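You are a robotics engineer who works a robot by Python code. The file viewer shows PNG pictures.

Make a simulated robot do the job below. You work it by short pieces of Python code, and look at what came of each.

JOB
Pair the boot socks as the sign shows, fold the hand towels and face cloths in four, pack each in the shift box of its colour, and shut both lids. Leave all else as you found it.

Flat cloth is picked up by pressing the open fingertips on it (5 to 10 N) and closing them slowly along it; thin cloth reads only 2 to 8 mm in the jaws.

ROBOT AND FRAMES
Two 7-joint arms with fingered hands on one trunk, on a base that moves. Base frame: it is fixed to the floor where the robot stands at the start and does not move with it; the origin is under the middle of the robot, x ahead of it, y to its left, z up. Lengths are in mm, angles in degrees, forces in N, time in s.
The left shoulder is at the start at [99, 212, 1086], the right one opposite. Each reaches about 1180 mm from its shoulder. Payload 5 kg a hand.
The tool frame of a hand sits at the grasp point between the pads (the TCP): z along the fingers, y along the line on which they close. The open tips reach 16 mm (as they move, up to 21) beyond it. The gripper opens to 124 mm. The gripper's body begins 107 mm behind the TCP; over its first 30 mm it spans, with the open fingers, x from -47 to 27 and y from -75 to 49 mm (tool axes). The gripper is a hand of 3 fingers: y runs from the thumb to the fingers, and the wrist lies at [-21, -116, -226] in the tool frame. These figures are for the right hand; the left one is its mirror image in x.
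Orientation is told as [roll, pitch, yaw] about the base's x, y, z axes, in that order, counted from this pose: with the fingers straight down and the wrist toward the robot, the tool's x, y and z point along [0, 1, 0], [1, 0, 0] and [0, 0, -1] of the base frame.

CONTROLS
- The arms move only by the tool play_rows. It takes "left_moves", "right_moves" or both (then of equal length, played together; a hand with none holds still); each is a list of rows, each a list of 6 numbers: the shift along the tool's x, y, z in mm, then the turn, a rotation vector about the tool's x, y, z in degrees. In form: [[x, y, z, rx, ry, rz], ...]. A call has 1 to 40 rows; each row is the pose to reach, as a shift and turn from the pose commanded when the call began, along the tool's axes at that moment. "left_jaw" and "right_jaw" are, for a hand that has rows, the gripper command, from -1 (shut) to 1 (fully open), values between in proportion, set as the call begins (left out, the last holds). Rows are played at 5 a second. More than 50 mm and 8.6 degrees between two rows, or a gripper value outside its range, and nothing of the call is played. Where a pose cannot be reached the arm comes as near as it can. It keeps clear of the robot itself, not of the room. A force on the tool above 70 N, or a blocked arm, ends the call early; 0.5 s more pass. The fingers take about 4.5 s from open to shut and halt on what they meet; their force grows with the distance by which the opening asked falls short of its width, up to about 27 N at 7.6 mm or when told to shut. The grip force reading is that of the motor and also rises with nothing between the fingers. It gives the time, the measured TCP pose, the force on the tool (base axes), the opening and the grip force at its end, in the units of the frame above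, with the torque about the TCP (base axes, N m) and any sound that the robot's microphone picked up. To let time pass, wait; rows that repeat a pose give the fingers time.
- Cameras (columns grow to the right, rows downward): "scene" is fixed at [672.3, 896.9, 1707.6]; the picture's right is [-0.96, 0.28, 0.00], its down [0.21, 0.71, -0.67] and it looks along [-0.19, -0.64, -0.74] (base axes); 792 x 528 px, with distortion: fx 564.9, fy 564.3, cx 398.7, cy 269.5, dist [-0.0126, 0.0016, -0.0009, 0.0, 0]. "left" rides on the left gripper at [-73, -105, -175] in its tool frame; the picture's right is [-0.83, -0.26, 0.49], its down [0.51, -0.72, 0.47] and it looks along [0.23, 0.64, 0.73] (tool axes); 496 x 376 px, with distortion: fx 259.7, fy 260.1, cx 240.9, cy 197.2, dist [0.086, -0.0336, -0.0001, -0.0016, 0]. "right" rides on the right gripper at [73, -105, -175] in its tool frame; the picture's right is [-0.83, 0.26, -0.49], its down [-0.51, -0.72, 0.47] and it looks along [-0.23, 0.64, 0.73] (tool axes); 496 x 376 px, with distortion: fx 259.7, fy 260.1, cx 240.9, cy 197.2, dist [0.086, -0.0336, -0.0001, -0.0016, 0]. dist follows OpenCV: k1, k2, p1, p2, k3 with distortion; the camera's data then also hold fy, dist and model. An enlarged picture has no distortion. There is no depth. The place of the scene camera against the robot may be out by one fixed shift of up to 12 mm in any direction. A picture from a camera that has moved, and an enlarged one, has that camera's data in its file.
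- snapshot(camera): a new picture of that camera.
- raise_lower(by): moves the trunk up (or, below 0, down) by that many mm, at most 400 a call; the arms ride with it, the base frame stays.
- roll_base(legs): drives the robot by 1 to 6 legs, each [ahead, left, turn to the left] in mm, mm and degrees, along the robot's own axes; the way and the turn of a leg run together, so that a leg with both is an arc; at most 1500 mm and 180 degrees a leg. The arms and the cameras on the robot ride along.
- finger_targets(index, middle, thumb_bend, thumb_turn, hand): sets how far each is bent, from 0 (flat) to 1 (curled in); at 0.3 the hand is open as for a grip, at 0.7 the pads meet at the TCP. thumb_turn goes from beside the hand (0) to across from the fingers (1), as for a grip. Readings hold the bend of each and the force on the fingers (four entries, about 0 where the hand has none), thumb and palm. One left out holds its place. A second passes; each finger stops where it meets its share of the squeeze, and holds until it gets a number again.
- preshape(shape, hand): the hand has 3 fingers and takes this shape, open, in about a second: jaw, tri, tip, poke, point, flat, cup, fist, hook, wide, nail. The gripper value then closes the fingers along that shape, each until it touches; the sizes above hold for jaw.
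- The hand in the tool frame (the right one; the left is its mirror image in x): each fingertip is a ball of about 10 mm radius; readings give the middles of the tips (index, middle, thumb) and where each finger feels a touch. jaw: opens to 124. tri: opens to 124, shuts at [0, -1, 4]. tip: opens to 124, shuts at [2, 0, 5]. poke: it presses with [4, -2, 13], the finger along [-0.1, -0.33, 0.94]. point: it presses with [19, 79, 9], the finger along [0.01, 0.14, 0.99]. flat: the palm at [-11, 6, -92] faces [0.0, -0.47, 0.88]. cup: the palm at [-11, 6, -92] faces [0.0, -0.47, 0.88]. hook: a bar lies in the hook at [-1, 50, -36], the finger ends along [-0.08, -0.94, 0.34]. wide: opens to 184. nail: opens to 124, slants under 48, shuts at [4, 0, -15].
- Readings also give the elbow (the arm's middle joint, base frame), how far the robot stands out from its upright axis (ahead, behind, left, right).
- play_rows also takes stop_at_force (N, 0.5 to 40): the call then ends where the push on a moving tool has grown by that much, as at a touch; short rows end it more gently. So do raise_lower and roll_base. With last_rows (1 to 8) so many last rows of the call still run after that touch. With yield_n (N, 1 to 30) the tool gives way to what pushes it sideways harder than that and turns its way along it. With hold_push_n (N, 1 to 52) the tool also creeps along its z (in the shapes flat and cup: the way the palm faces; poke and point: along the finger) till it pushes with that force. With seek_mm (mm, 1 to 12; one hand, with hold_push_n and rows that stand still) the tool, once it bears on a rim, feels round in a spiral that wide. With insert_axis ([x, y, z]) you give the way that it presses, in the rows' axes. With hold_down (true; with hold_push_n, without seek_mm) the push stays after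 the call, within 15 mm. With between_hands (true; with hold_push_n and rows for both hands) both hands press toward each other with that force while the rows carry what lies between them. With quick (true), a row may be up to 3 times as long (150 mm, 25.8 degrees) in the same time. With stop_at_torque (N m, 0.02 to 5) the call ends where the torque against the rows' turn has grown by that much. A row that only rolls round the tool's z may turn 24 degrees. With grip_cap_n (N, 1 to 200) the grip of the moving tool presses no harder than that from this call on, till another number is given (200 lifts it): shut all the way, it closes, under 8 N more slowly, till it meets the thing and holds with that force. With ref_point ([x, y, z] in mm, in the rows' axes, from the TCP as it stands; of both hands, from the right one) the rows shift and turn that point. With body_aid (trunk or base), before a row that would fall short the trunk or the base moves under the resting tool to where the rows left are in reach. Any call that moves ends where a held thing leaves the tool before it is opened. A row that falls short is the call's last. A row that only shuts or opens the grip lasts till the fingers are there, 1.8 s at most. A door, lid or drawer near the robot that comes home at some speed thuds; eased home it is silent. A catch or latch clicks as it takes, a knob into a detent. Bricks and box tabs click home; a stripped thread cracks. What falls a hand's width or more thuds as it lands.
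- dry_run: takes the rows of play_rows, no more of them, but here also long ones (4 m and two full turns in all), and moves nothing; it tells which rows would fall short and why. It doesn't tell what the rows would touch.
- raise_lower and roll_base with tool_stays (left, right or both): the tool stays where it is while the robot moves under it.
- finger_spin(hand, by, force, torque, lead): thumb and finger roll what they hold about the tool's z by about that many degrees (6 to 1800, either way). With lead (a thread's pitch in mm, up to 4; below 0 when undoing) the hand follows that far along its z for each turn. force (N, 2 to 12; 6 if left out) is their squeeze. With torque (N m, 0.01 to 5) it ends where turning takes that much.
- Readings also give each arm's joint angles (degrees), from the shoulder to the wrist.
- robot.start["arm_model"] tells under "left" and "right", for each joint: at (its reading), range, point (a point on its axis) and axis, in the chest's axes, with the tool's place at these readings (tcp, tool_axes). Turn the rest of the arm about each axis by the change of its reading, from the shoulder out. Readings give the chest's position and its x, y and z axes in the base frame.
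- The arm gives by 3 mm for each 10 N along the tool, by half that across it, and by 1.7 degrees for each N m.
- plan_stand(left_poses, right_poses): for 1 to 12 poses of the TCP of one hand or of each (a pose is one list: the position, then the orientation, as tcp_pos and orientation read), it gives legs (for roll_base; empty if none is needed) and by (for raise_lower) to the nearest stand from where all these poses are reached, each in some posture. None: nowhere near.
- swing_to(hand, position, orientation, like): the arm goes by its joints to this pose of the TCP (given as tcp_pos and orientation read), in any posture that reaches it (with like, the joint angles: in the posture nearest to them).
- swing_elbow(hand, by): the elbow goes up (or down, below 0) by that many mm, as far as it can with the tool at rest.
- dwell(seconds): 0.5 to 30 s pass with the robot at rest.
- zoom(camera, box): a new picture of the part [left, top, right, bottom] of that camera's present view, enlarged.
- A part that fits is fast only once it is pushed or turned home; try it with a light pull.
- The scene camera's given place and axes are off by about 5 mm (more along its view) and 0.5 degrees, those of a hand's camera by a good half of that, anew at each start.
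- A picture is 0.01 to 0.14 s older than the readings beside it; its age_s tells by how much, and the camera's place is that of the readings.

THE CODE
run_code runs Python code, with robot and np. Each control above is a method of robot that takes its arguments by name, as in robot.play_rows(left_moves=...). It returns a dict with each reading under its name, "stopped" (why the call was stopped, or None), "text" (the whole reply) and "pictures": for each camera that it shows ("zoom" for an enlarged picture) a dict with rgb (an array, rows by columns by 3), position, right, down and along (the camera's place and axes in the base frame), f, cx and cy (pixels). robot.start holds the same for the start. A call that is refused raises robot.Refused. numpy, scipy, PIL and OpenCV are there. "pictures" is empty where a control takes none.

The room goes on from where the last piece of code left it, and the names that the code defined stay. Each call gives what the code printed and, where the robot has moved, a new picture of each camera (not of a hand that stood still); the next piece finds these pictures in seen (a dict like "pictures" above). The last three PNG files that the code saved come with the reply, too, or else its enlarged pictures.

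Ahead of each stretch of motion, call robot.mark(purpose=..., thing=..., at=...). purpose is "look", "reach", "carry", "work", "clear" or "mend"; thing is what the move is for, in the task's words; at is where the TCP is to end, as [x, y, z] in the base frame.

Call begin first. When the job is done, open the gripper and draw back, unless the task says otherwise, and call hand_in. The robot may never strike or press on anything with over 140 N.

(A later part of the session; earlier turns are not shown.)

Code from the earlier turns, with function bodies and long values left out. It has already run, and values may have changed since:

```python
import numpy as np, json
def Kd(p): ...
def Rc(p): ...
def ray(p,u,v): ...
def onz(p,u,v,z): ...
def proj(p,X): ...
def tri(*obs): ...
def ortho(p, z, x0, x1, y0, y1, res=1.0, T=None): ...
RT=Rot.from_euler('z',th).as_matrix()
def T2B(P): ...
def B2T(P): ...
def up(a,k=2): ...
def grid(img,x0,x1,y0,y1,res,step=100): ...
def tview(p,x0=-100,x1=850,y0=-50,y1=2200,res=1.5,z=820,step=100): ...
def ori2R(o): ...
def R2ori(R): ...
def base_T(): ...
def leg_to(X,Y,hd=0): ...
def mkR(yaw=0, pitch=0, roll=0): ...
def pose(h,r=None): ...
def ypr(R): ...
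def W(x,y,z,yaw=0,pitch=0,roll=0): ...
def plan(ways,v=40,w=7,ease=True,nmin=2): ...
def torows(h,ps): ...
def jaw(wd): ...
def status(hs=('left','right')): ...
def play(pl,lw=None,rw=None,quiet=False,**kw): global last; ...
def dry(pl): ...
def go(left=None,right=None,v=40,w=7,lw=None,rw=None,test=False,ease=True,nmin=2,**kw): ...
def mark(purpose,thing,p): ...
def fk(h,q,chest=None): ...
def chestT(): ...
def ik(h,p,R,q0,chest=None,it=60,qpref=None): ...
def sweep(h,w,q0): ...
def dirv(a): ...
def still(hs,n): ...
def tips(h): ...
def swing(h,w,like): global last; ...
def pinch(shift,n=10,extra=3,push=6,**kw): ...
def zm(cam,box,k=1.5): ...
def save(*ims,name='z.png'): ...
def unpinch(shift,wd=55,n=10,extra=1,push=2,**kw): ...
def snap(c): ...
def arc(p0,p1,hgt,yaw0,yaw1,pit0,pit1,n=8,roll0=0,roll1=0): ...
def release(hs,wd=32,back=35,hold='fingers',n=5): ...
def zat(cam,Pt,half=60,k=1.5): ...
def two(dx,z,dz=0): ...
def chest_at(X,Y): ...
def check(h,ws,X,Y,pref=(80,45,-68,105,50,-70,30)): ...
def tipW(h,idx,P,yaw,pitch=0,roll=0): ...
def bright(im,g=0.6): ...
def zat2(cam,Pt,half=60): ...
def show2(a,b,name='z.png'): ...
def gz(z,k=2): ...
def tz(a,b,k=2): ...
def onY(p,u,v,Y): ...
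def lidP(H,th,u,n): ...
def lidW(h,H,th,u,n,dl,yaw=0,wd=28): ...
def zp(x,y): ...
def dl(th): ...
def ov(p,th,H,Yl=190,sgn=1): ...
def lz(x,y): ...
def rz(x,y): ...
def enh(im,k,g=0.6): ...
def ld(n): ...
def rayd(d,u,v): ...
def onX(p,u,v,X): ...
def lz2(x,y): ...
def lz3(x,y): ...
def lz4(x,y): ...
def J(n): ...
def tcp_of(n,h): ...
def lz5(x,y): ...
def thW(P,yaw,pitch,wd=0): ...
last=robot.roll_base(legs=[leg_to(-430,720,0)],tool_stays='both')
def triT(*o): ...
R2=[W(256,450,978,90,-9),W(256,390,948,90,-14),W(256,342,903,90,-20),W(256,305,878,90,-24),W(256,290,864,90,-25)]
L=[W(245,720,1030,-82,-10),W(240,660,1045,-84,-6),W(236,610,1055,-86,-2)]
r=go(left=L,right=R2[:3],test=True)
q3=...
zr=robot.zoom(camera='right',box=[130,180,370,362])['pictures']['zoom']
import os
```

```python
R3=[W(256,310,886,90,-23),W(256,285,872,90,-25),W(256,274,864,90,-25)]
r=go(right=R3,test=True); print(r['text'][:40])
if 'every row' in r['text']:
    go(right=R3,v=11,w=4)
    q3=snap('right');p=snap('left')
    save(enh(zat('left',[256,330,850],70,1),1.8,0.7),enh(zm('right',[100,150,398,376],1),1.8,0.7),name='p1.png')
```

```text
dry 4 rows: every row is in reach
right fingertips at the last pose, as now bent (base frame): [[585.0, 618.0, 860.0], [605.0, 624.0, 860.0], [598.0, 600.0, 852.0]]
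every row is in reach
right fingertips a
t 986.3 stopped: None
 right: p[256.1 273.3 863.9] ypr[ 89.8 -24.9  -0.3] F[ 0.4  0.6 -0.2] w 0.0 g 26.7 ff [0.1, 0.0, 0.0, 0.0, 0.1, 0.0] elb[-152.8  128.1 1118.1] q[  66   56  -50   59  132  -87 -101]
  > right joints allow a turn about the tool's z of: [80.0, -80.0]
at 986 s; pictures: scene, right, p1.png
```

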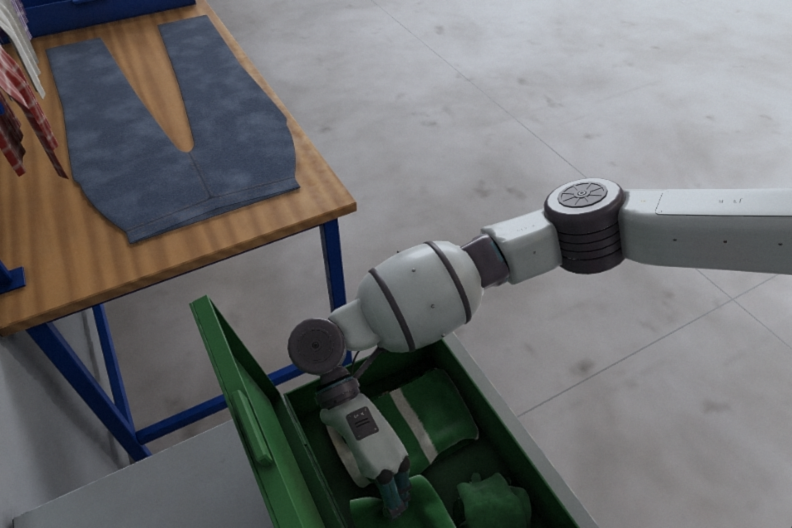

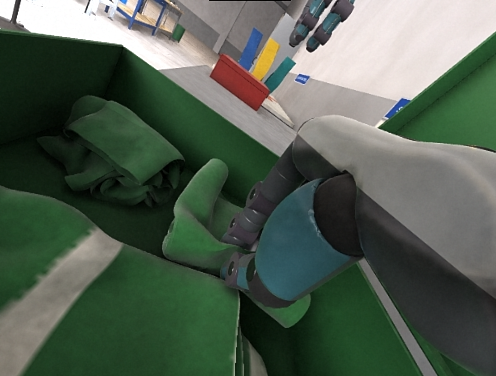

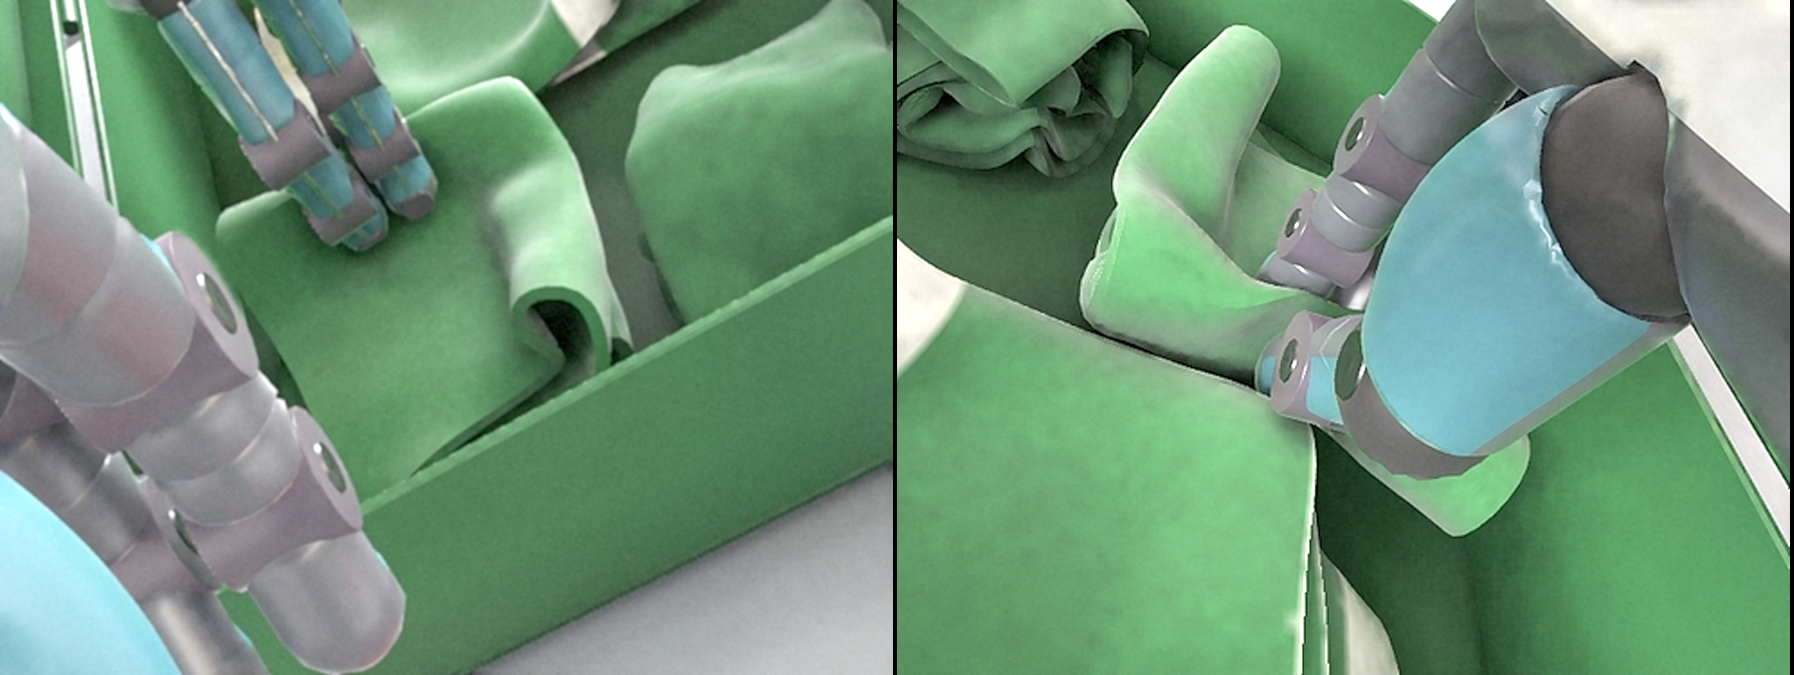

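```python
mark('clear','green face cloth',[250,300,990])
p0,R0=pose('right')
pl={'right':[(p0+R0[:,1]*17*u+np.array([0,0,4*u]),R0) for u in np.linspace(1/7,1,7)]}
play(pl,rw=36,quiet=True)
go(right=[W(256,296,905,90,-20),W(245,300,960,86,-12),W(225,290,1000,80,-5)],v=22)
if last['stopped']: go(right=[W(245,300,960,86,-12),W(225,290,1000,80,-5)],v=22)
q3=snap('right');p=snap('left')
save(enh(zat('left',[256,330,850],70,1),1.8,0.7),enh(q3['rgb'],1.8,0.7),name='p2.png')
```

```text
Traceback (most recent call last):
  File "code271", line 4, in <module>
    play(pl,rw=36,quiet=True)
    ~~~~^^^^^^^^^^^^^^^^^^^^^
  File "code8", line 53, in play
    last=robot.play_rows(**a,**kw)
Refused: row 1 steps farther than a row can; nothing moved
at 986 s; pictures: scene
```

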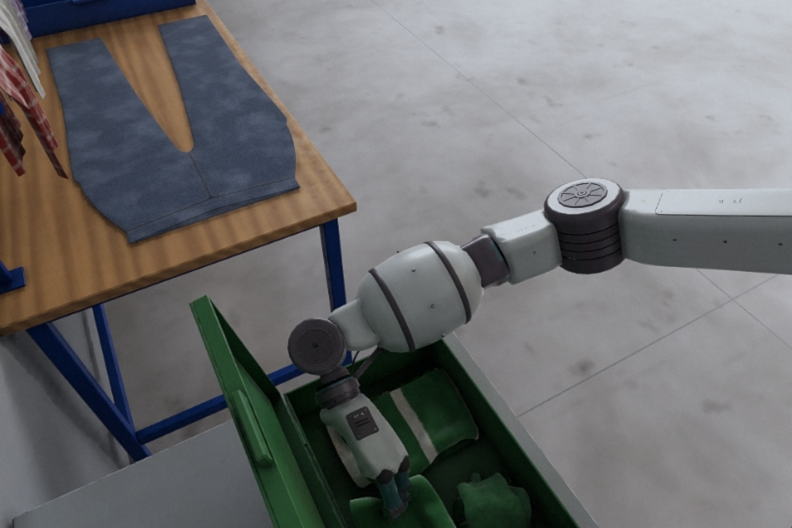

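```python
R0=np.array([[0,1,0],[1,0,0],[0,0,-1.]])
status()
pa,Ra=pose('right'); assert abs(ypr(Ra)[0]-90)<1 and abs(ypr(Ra)[1]+25)<1
mark('clear','green face cloth',[225,290,1000])
pl={'right':[(pa+Ra[:,1]*17*u+np.array([0,0,4*u]),Ra) for u in np.linspace(1/7,1,7)]}
play(pl,rw=36,quiet=True)
go(right=[W(256,296,905,90,-20),W(245,300,960,86,-12),W(225,290,1000,80,-5)],v=22)
if last['stopped']: go(right=[W(245,300,960,86,-12),W(225,290,1000,80,-5)],v=22)
q3=snap('right');p=snap('left')
save(enh(zat('left',[256,330,850],70,1),1.8,0.7),enh(q3['rgb'],1.8,0.7),name='p2.png')
```

```text
t 986.3 stopped: None
 left: p[ 236.   609.2 1054.9] ypr[-86.4  -2.   -0. ] F[ 0.3 -0.3 -0.8] w 48.5 g 0.1 ff [0.1, 0.0, 0.0, 0.0, 0.1, 0.0] elb[  54.2 1131.  1258. ] q[104  29 -85  98  98 -56 -22]
 right: p[256.1 273.3 863.9] ypr[ 89.8 -24.9  -0.3] F[ 0.4  0.6 -0.2] w 0.0 g 26.7 ff [0.1, 0.0, 0.0, 0.0, 0.1, 0.0] elb[-152.8  128.1 1118.1] q[  66   56  -50   59  132  -87 -101]
  > right joints allow a turn about the tool's z of: [80.0, -80.0]
t 990.2 stopped: None
 right: p[225.4 289.7 999.8] ypr[80.3 -5.4  0.3] F[ 0.4 -0.3 -0.3] w 39.3 g 0.0 ff [0.0, 0.1, 0.1, 0.0, 0.1, 0.0] elb[-211.4   68.1 1209.1] q[ 73  70 -53  89 118 -75 -70]
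  > right joints allow a turn about the tool's z of: [210.0, -120.0]
at 990 s; pictures: scene, right, p2.png
```

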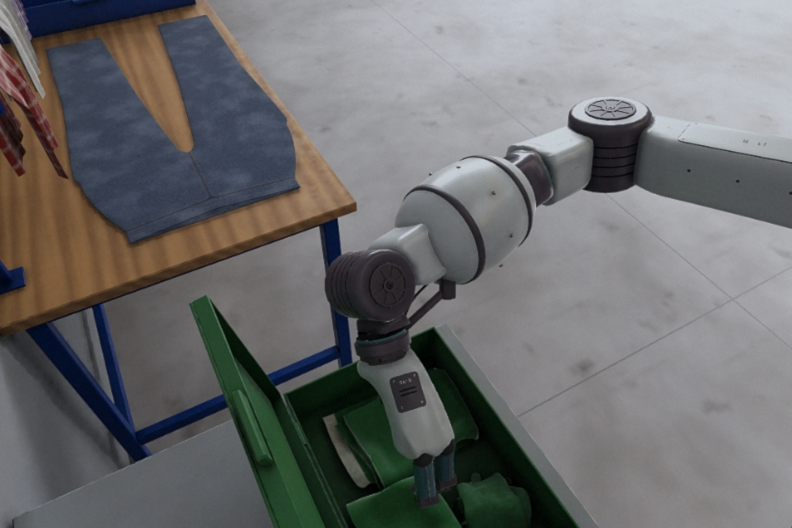

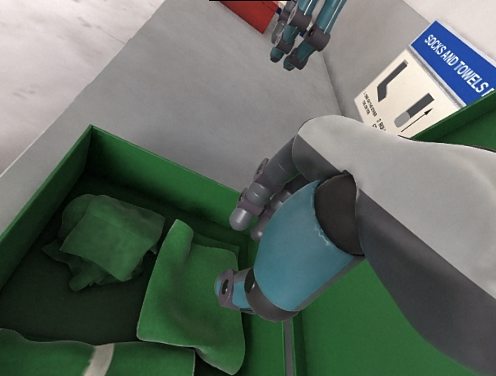

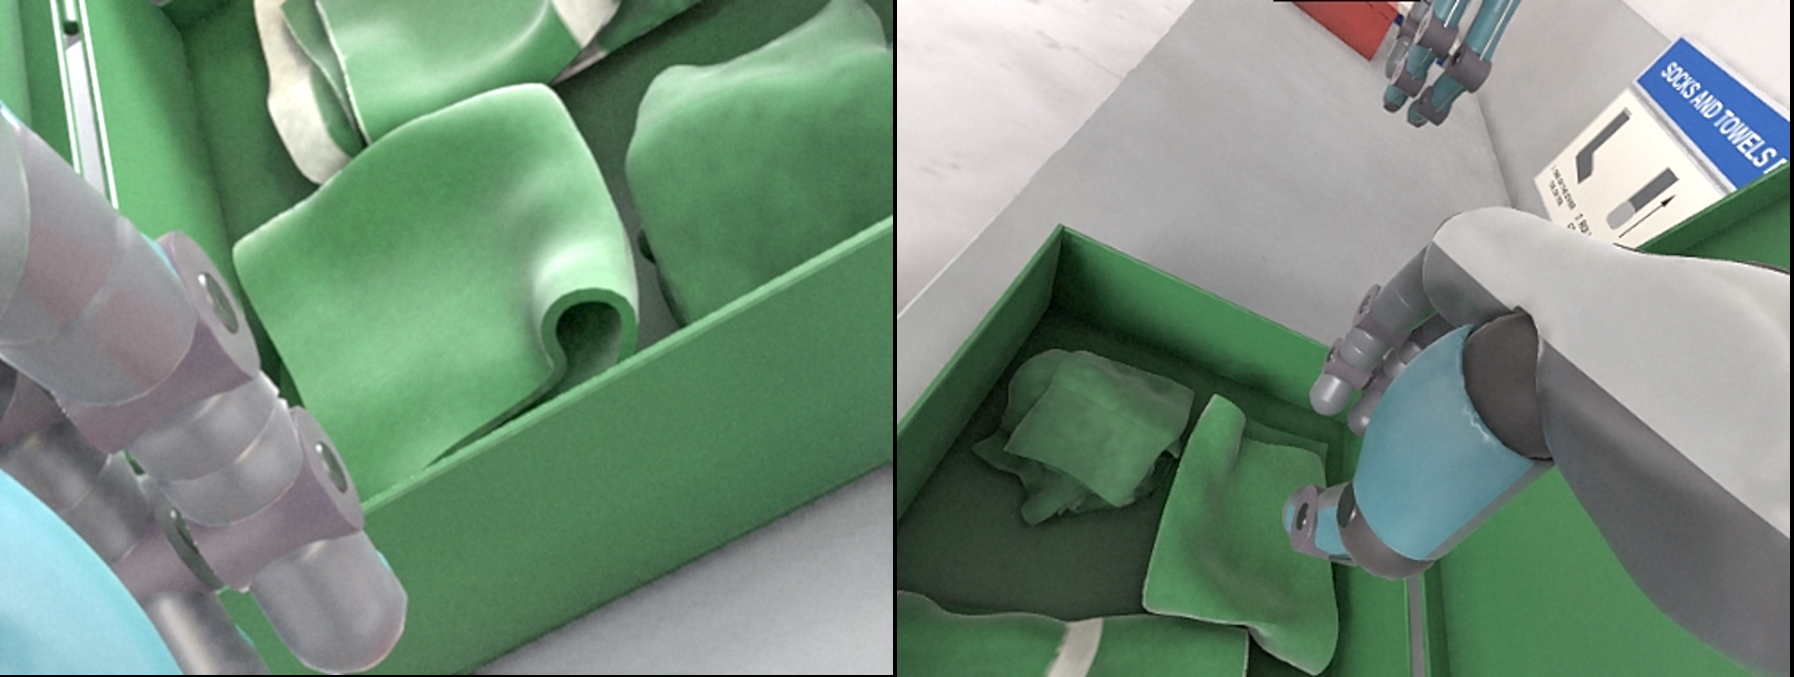

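```python
save(enh(zm('right',[130,205,290,326],1),1.8,0.7),enh(tview(q3,150,370,220,470,0.35,z=840,step=50),1,0.7),name='p3.png')
```

```text
at 990 s; pictures: p3.png
```

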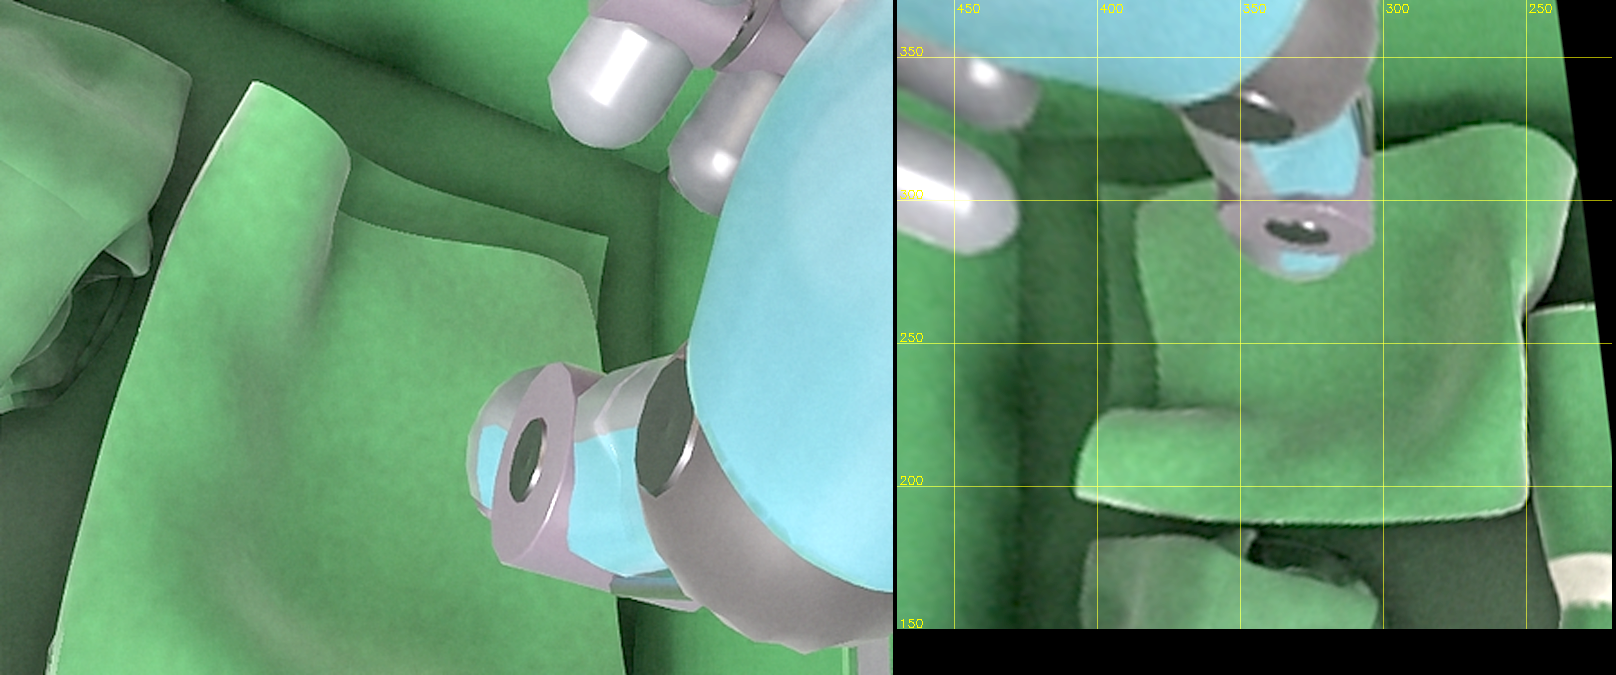

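```python
Rr=[W(225,250,1040,40,-3),W(230,190,1070,0,0)]
r=go(right=Rr,test=True); print(r['text'][:40])
if 'every row' in r['text']:
    mark('reach','green lid',[400,246,1230])
    go(right=Rr,v=30,w=8,rw=30)
    q3=snap('right');p=snap('left')
    zz=robot.zoom(camera='right',box=[110,150,270,271])['pictures']['zoom']
    save(enh(q3['rgb'],1.6,0.7),enh(zat('right',[270,330,840],65,1),1.8,0.7),name='p4.png')
    save(enh(tview(q3,150,370,220,470,0.35,z=840,step=50),1,0.7),enh(zm('scene',[330,440,480,528],1),1.6,0.6),name='p5.png')
```

```text
dry 13 rows: every row is in reach
right fingertips at the last pose, as now bent (base frame): [[611.0, 542.0, 1066.0], [616.0, 519.0, 1065.0], [557.0, 522.0, 1067.0]]
every row is in reach
right fingertips a
t 993.0 stopped: None
 right: p[ 229.8  189.9 1070.7] ypr[-0.4 -0.1 -0.1] F[-0.2 -0.4 -0.5] w 28.4 g 0.1 ff [0.0, 0.0, 0.0, 0.1, 0.0, 0.0] elb[-308.1   33.2 1283.9] q[ 75  85 -54 108  72 -58  27]
  > right joints allow a turn about the tool's z of: [150.0, -190.0]
at 993 s; pictures: scene, right, p4.png, p5.png
```

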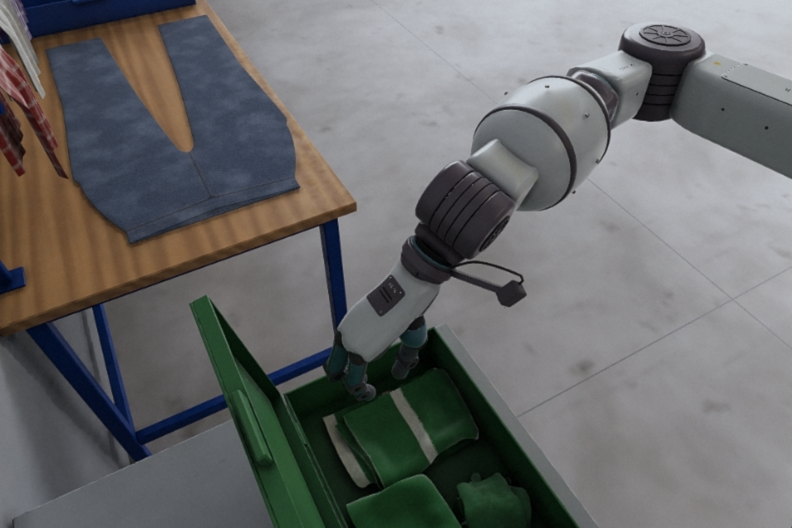

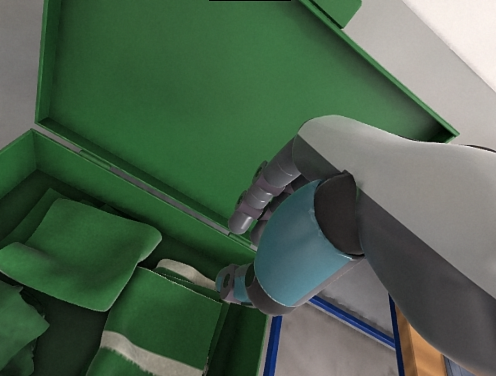

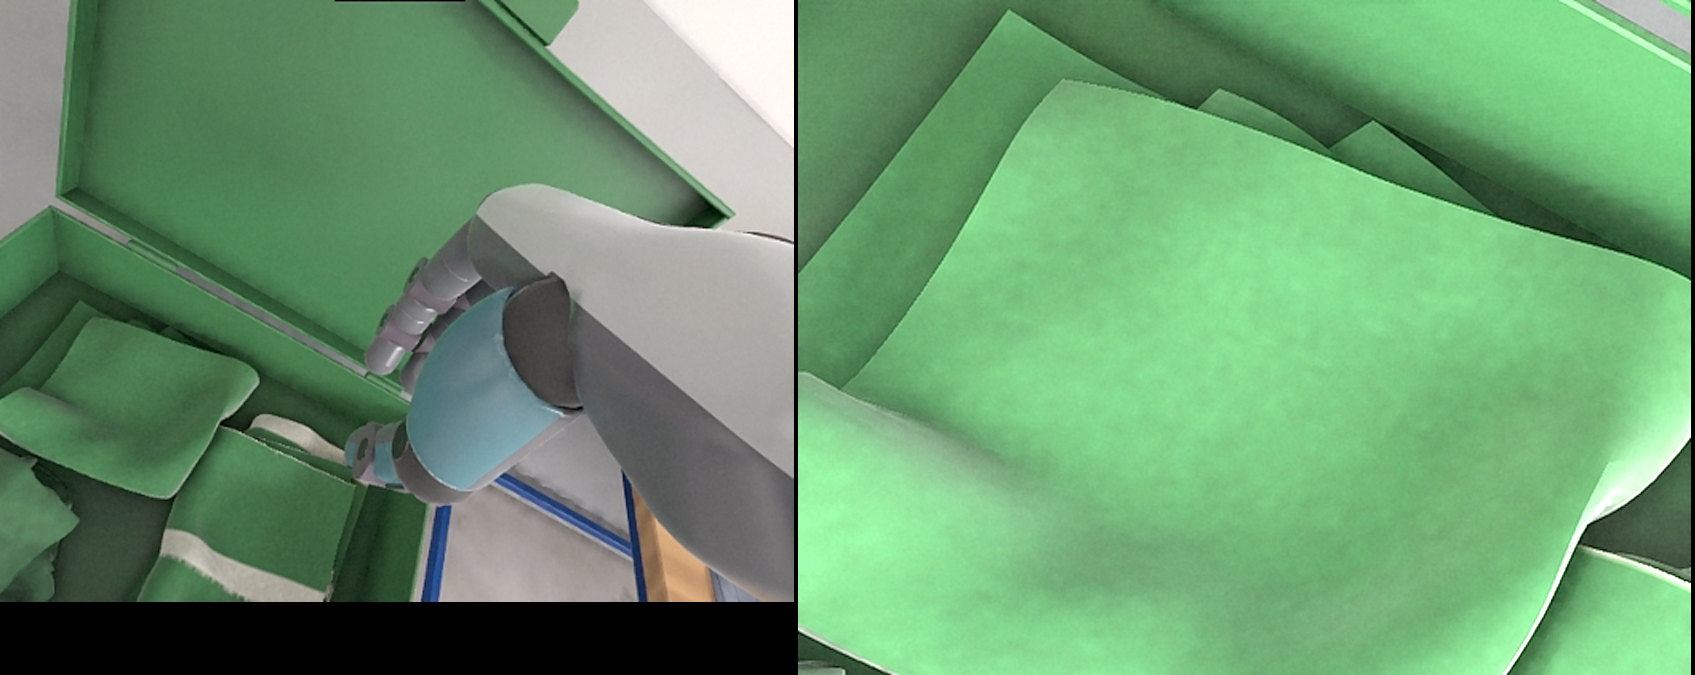

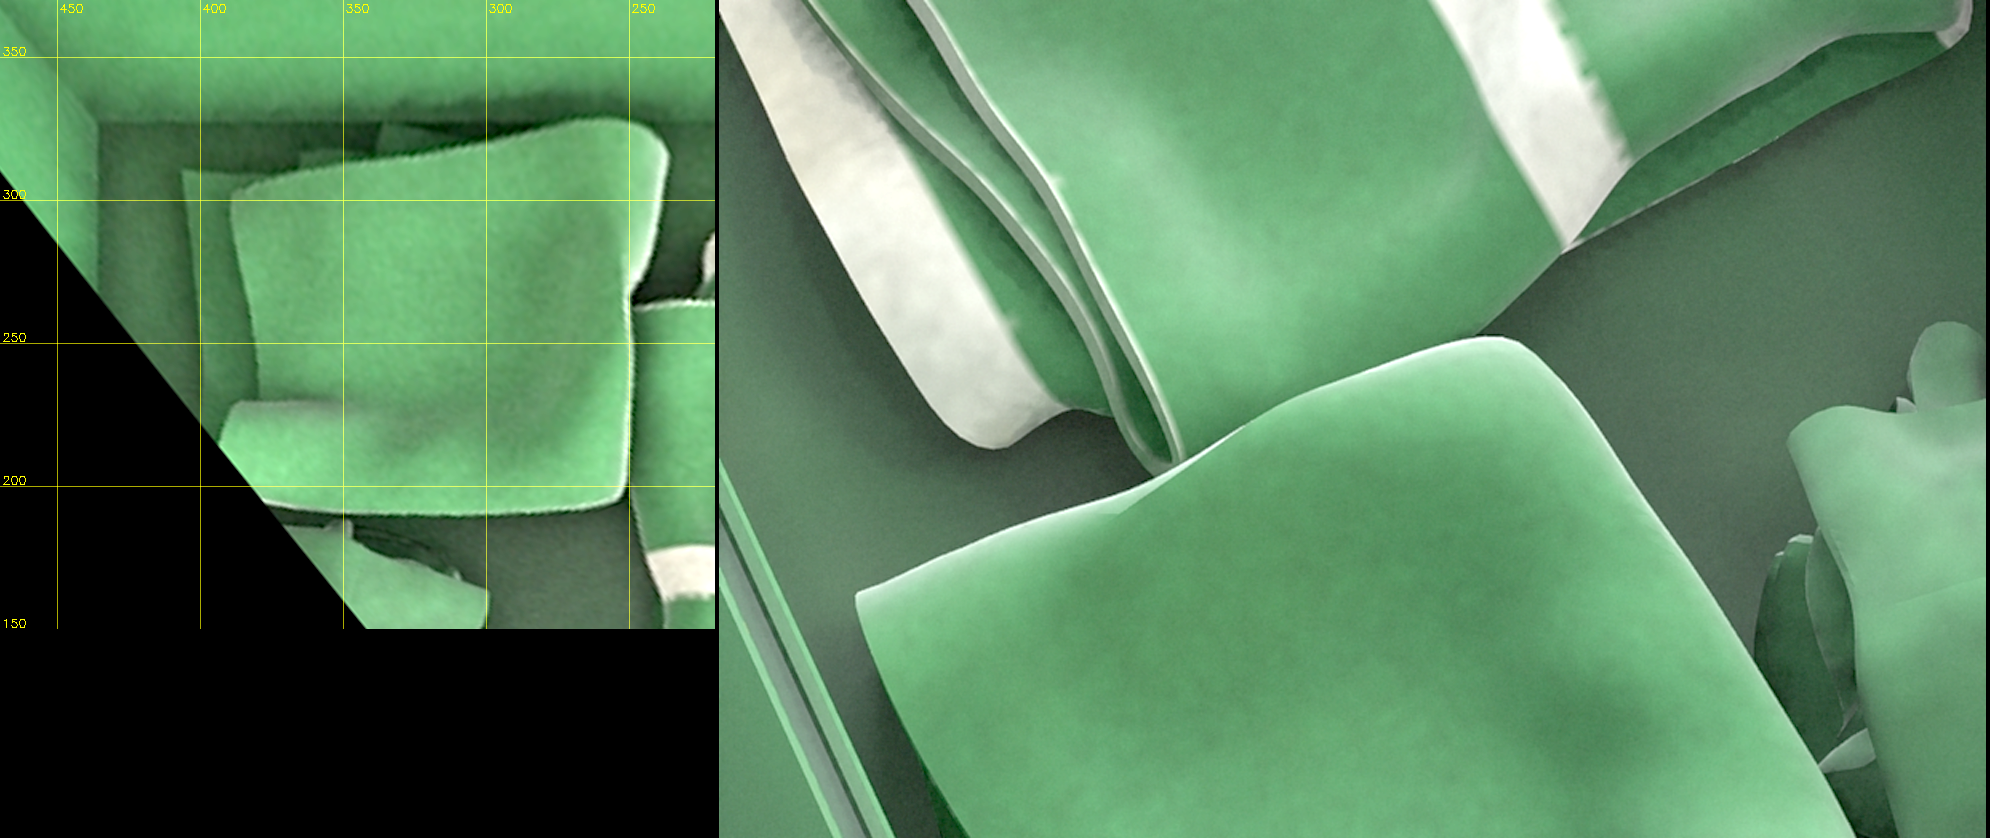

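```python
def P6(w): return T2B(w[0]).tolist()+R2ori(RT@w[1]).tolist()
print(robot.start['arm_model']['right'])
for pt in (-65,-80,-95):
    r=robot.plan_stand(right_poses=[P6(W(-25,700,820,0,pt)),P6(W(-90,700,835,0,pt)),P6(W(0,700,1060,20,-30))],left_poses=[P6(W(-10,700,870,0,-10))]*3)
    print(pt,r['text'][:300])
print(last['text'])
```

```text
{'at': [143.86, 16.44, -59.45, 94.9, 71.42, -115.2, 68.78], 'range': [[-66.0, 170.0], [-23.0, 147.0], [-147.0, 147.0], [2.0, 144.0], [-164.0, 164.0], [-115.0, 115.0], [-172.0, 172.0]], 'point': [[20.0, -128.0, 0.0], [20.0, -211.7, 0.0], [101.2, -252.3, 111.2], [281.0, -317.5, 388.4], [256.1, -205.3, 478.2], [161.7, 49.0, 606.9], [214.5, 48.9, 591.3]], 'axis': [[0.0, -1.0, 0.0], [0.8075, 0.0, -0.5898], [0.5657, -0.283, 0.7745], [-0.7803, -0.4876, 0.3918], [-0.3141, 0.8471, 0.4286], [0.264, -0.3557, 0.8965], [0.9589, -0.0034, -0.2837]], 'slides': [False, False, False, False, False, False, False], 'tcp': [389.0, 69.2, 494.4], 'tool_axes': [[0.0014, 1.0, -0.0073], [0.8037, 0.0032, 0.595], [0.595, -0.0067, -0.8037]]}
-65 legs: [[-150.0, 0.0, 0.0]]
by: 0.0
-80 legs: [[-150.0, 0.0, 0.0]]
by: 0.0
-95 legs: [[-150.0, 0.0, 0.0]]
by: 0.0
t: 993.0
left_tcp_pos: [500.7, 938.7, 1054.9]
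left_orientation: [0.0, -2.0, -73.9]
left_wrist_force: [0.5, -0.2, -0.4]
left_torque: [-0.02, 0.1, -0.06]
left_width: 48.5
left_grasp_force: 0.1
left_shape: jaw
left_bend: [0.54, 0.55, 0.54, 1.0]
left_finger forces: [0.0, 0.1, 0.0, 0.1, 0.1, 0.1]
left_fingertips: [[-7.8, 34.6, 5.1], [15.8, 34.3, 5.0], [0.7, -35.0, 2.9]]
left_joint angles: [103.7, 28.7, -84.7, 97.8, 97.8, -55.9, -21.7]
left_elbow: [211.1, 1409.1, 1258.0]
right_tcp_pos: [585.5, 528.0, 1070.7]
right_orientation: [-0.1, -0.1, 12.1]
right_wrist_force: [-0.1, -0.4, -0.5]
right_torque: [0.07, 0.02, 0.06]
right_width: 28.4
right_grasp_force: 0.1
right_shape: jaw
right_bend: [0.61, 0.6, 0.61, 1.0]
right_finger forces: [0.0, 0.0, 0.0, 0.1, 0.0, 0.0]
right_fingertips: [[8.0, 24.0, 4.6], [-14.2, 24.7, 5.1], [0.3, -26.2, 4.6]]
right_joint angles: [75.2, 85.3, -53.9, 108.5, 71.7, -57.9, 27.2]
right_elbow: [94.0, 259.0, 1283.9]
right joints allow a turn about the tool's z of: [150.0, -190.0]
trunk travel left (down, up): [-494.0, 70.0]
robot x, y, heading: [-175.8, 904.9, 12.6]
stands out: [740.0, 260.0, 490.0, 760.0]
chest position: [-141.3, 909.9, 1312.9]
chest axes: [[0.914, 0.2058, -0.3498], [-0.2197, 0.9756, 0.0], [0.3412, 0.0769, 0.9368]]
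at 993 s; pictures: scene
```

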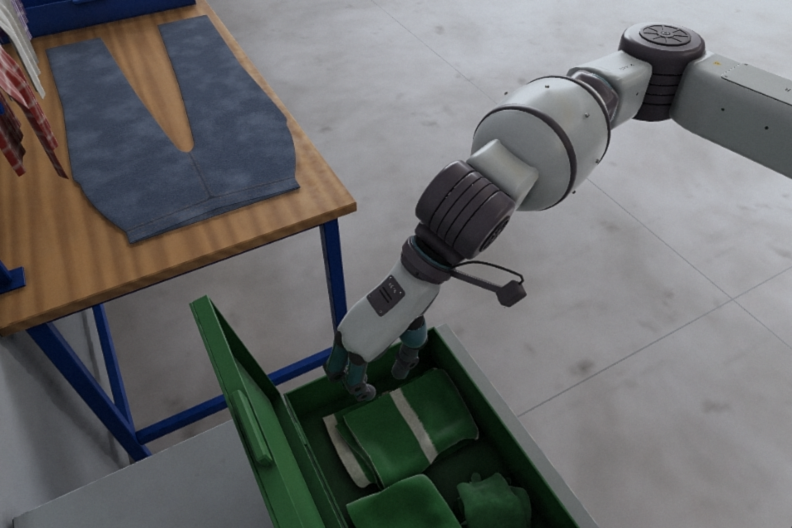

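```python
Rr=[W(150,170,1075,0,-5),W(80,170,1075,0,-15),W(40,200,1070,0,-25)]
L=[W(245,470,1030,-88,-2),W(258,350,975,-90,-1),W(264,326,895,-90,-1)]
r=go(left=L,right=Rr,test=True); print(r['text'][:40])
if 'every row' in r['text']:
    mark('mend','green face cloth',[264,326,850])
    go(left=L,right=Rr,v=30,w=7,lw=58,rw=45)
    q3=snap('right');p=snap('left'); print(tips('left'))
    save(enh(p['rgb'],1.8,0.7),enh(tview(p,150,370,200,450,0.35,z=838,step=50),1,0.7),name='p6.png')
```

```text
dry 11 rows: every row is in reach
left fingertips at the last pose, as now bent (base frame): [[590.0, 634.0, 890.0], [613.0, 639.0, 890.0], [583.0, 703.0, 891.0]]
right fingertips at the last pose, as now bent (base frame): [[419.0, 509.0, 1075.0], [425.0, 487.0, 1075.0], [377.0, 491.0, 1055.0]]
every row is in reach
left fingertips at
t 996.4 stopped: None
 left: p[264.9 325.8 894.8] ypr[-89.8  -1.1  -0.3] F[ 0.7 -0.4 -0.6] w 56.4 g 0.0 ff [0.1, 0.0, 0.1, 0.0, 0.0, 0.0] elb[  69.4  828.5 1172. ] q[ 94  -8 -88  56  94 -51 -33]
 right: p[  40.4  199.6 1069.3] ypr[  0.3 -25.   -0.2] F[ 0.  -0.3 -0.9] w 42.2 g 0.0 ff [0.1, 0.1, 0.1, 0.0, 0.0, 0.0] elb[-570.3   70.6 1354. ] q[ 96 119 -94 137  29 -21  61]
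  > left joints allow a turn about the tool's z of: [30.0, -120.0]
  > right joints allow a turn about the tool's z of: [30.0, -270.0]
[[257.  287.4 890.2]
 [281.2 286.7 890.2]
 [264.9 364.9 890.8]]
at 996 s; pictures: scene, right, left, p6.png
```

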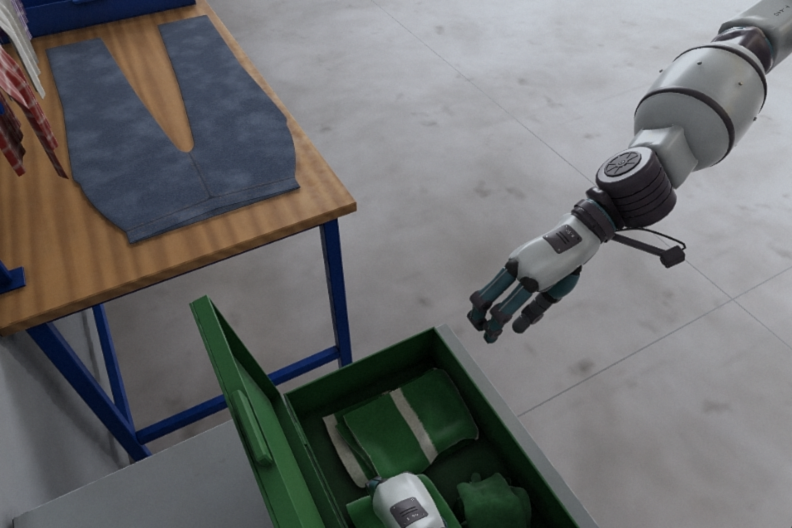

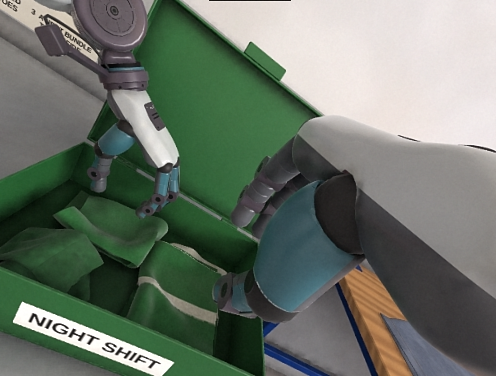

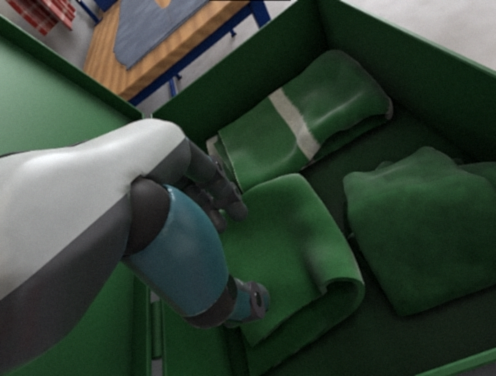

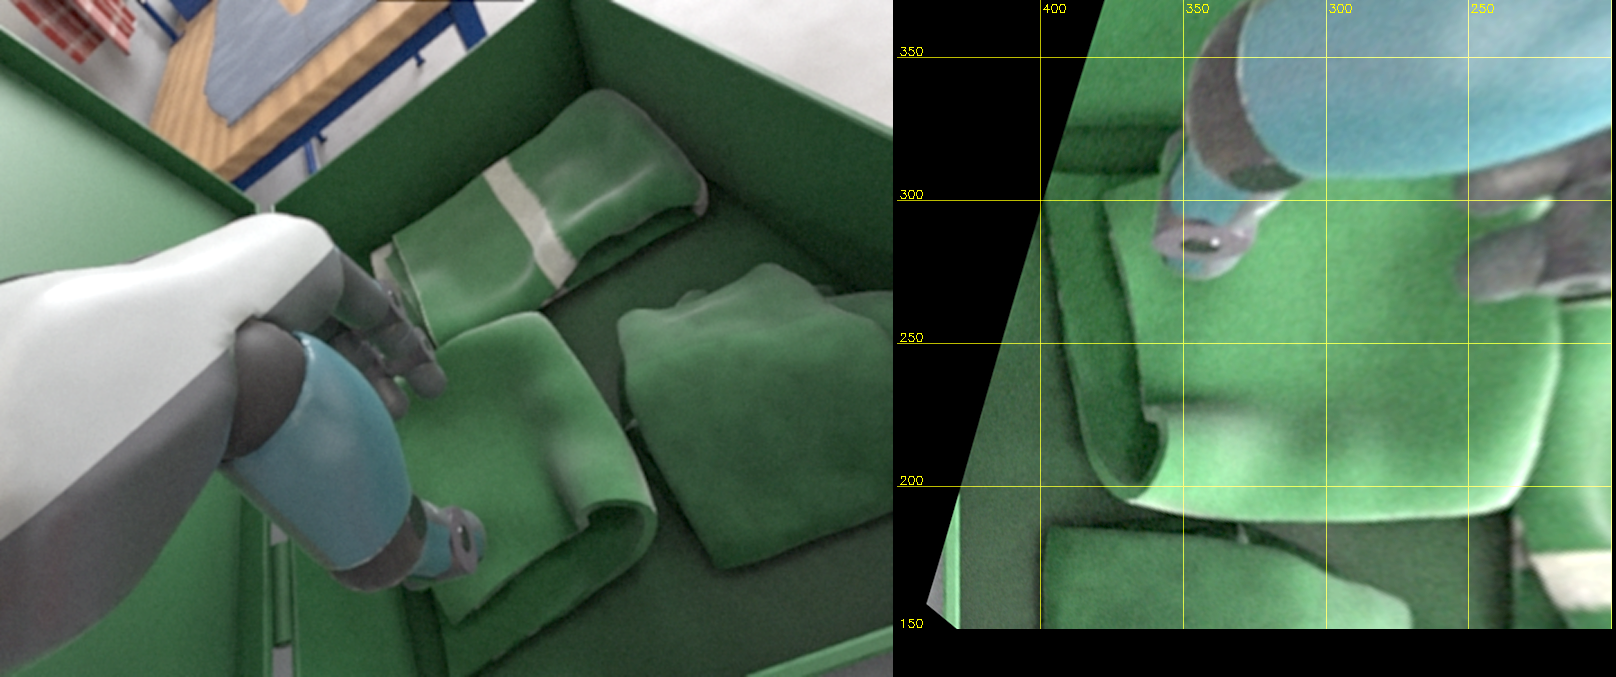

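```python
go(left=[W(264,323,860,-90,-2.5)],v=16,quiet=True)
play(still(['left'],7),hold_push_n=7)
print(tips('left'))
```

```text
t 999.5 stopped: None
 left: p[264.2 322.7 849.5] ypr[-89.8  -2.6   0.2] F[0.9 0.6 5.2] w 57.1 g 0.0 ff [0.1, 0.0, 0.0, 0.0, 0.0, 0.0] elb[  59.7  822.5 1146.1] q[ 90  -9 -89  53  94 -47 -36]
  > left_mean force: [0.75, 0.02, 2.65]
  > right_mean force: [0.14, -0.45, -0.58]
  > left joints allow a turn about the tool's z of: [30.0, -110.0]
[[256.4 284.3 845.8]
 [280.6 285.1 846.1]
 [264.2 361.7 844.5]]
at 1000 s; pictures: scene, left
```

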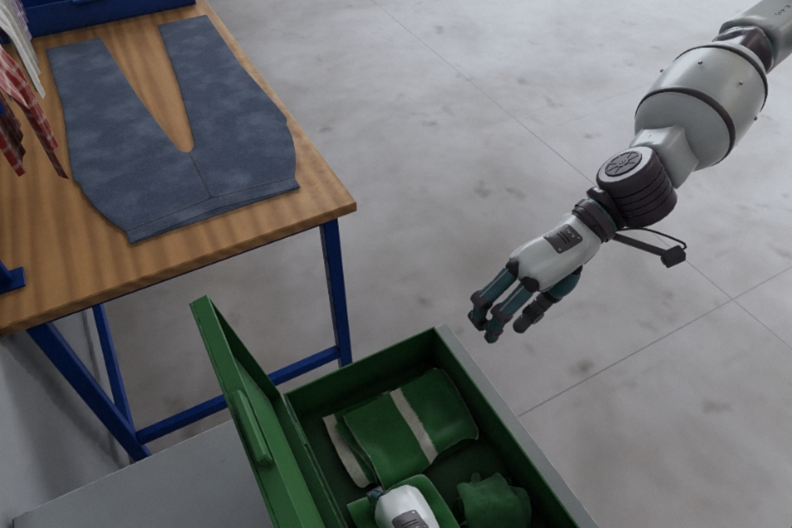

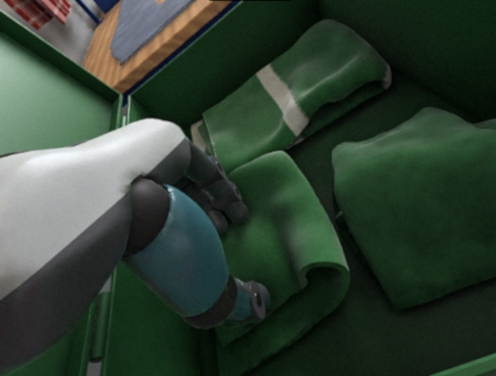

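```python
pinch({'left':-25},n=11,extra=3,push=7)
print(last['left_fingertips'])
p=snap('left'); im0=enh(p['rgb'],1.8,0.7)
pa,Ra=pose('left')
go(left=[W(pa[0],pa[1]-6,pa[2]+18,-90,-2),W(pa[0],pa[1]-26,pa[2]+32,-90,0)],v=10)
p=snap('left'); q3=snap('right')
save(im0,enh(p['rgb'],1.8,0.7),name='p7.png')
save(enh(tview(p,150,370,220,450,0.35,z=834,step=50),1,0.7),enh(zat('right',[260,340,850],60,1),1.8,0.7),name='p8.png')
```

```text
t 1002.8 stopped: None
 left: p[263.  345.4 848.4] ypr[-89.9  -2.9   0.2] F[-0.2 -2.4  7.2] w 23.8 g 0.0 ff [0.1, 0.1, 0.1, 0.0, 0.0, 0.0] elb[  63.6  849.3 1141.1] q[ 90  -6 -89  58  93 -47 -36]
  > left_mean force: [0.65, -3.24, 7.21]
  > right_mean force: [-0.05, -0.39, -0.38]
  > left joints allow a turn about the tool's z of: [40.0, -130.0]
[[-9.0, 33.9, 6.0], [15.7, 32.2, 4.3], [0.3, -13.5, 3.8]]
t 1004.4 stopped: None
 left: p[263.6 321.4 875.4] ypr[-90.1   0.4   0.2] F[ 0.7 -0.2 -0.5] w 17.8 g 27.2 ff [0.0, 0.1, 0.0, 0.1, 0.1, 0.0] elb[  64.   814.5 1164. ] q[ 92 -10 -89  54  92 -51 -34]
  > left joints allow a turn about the tool's z of: [30.0, -110.0]
at 1004 s; pictures: scene, left, p7.png, p8.png
```

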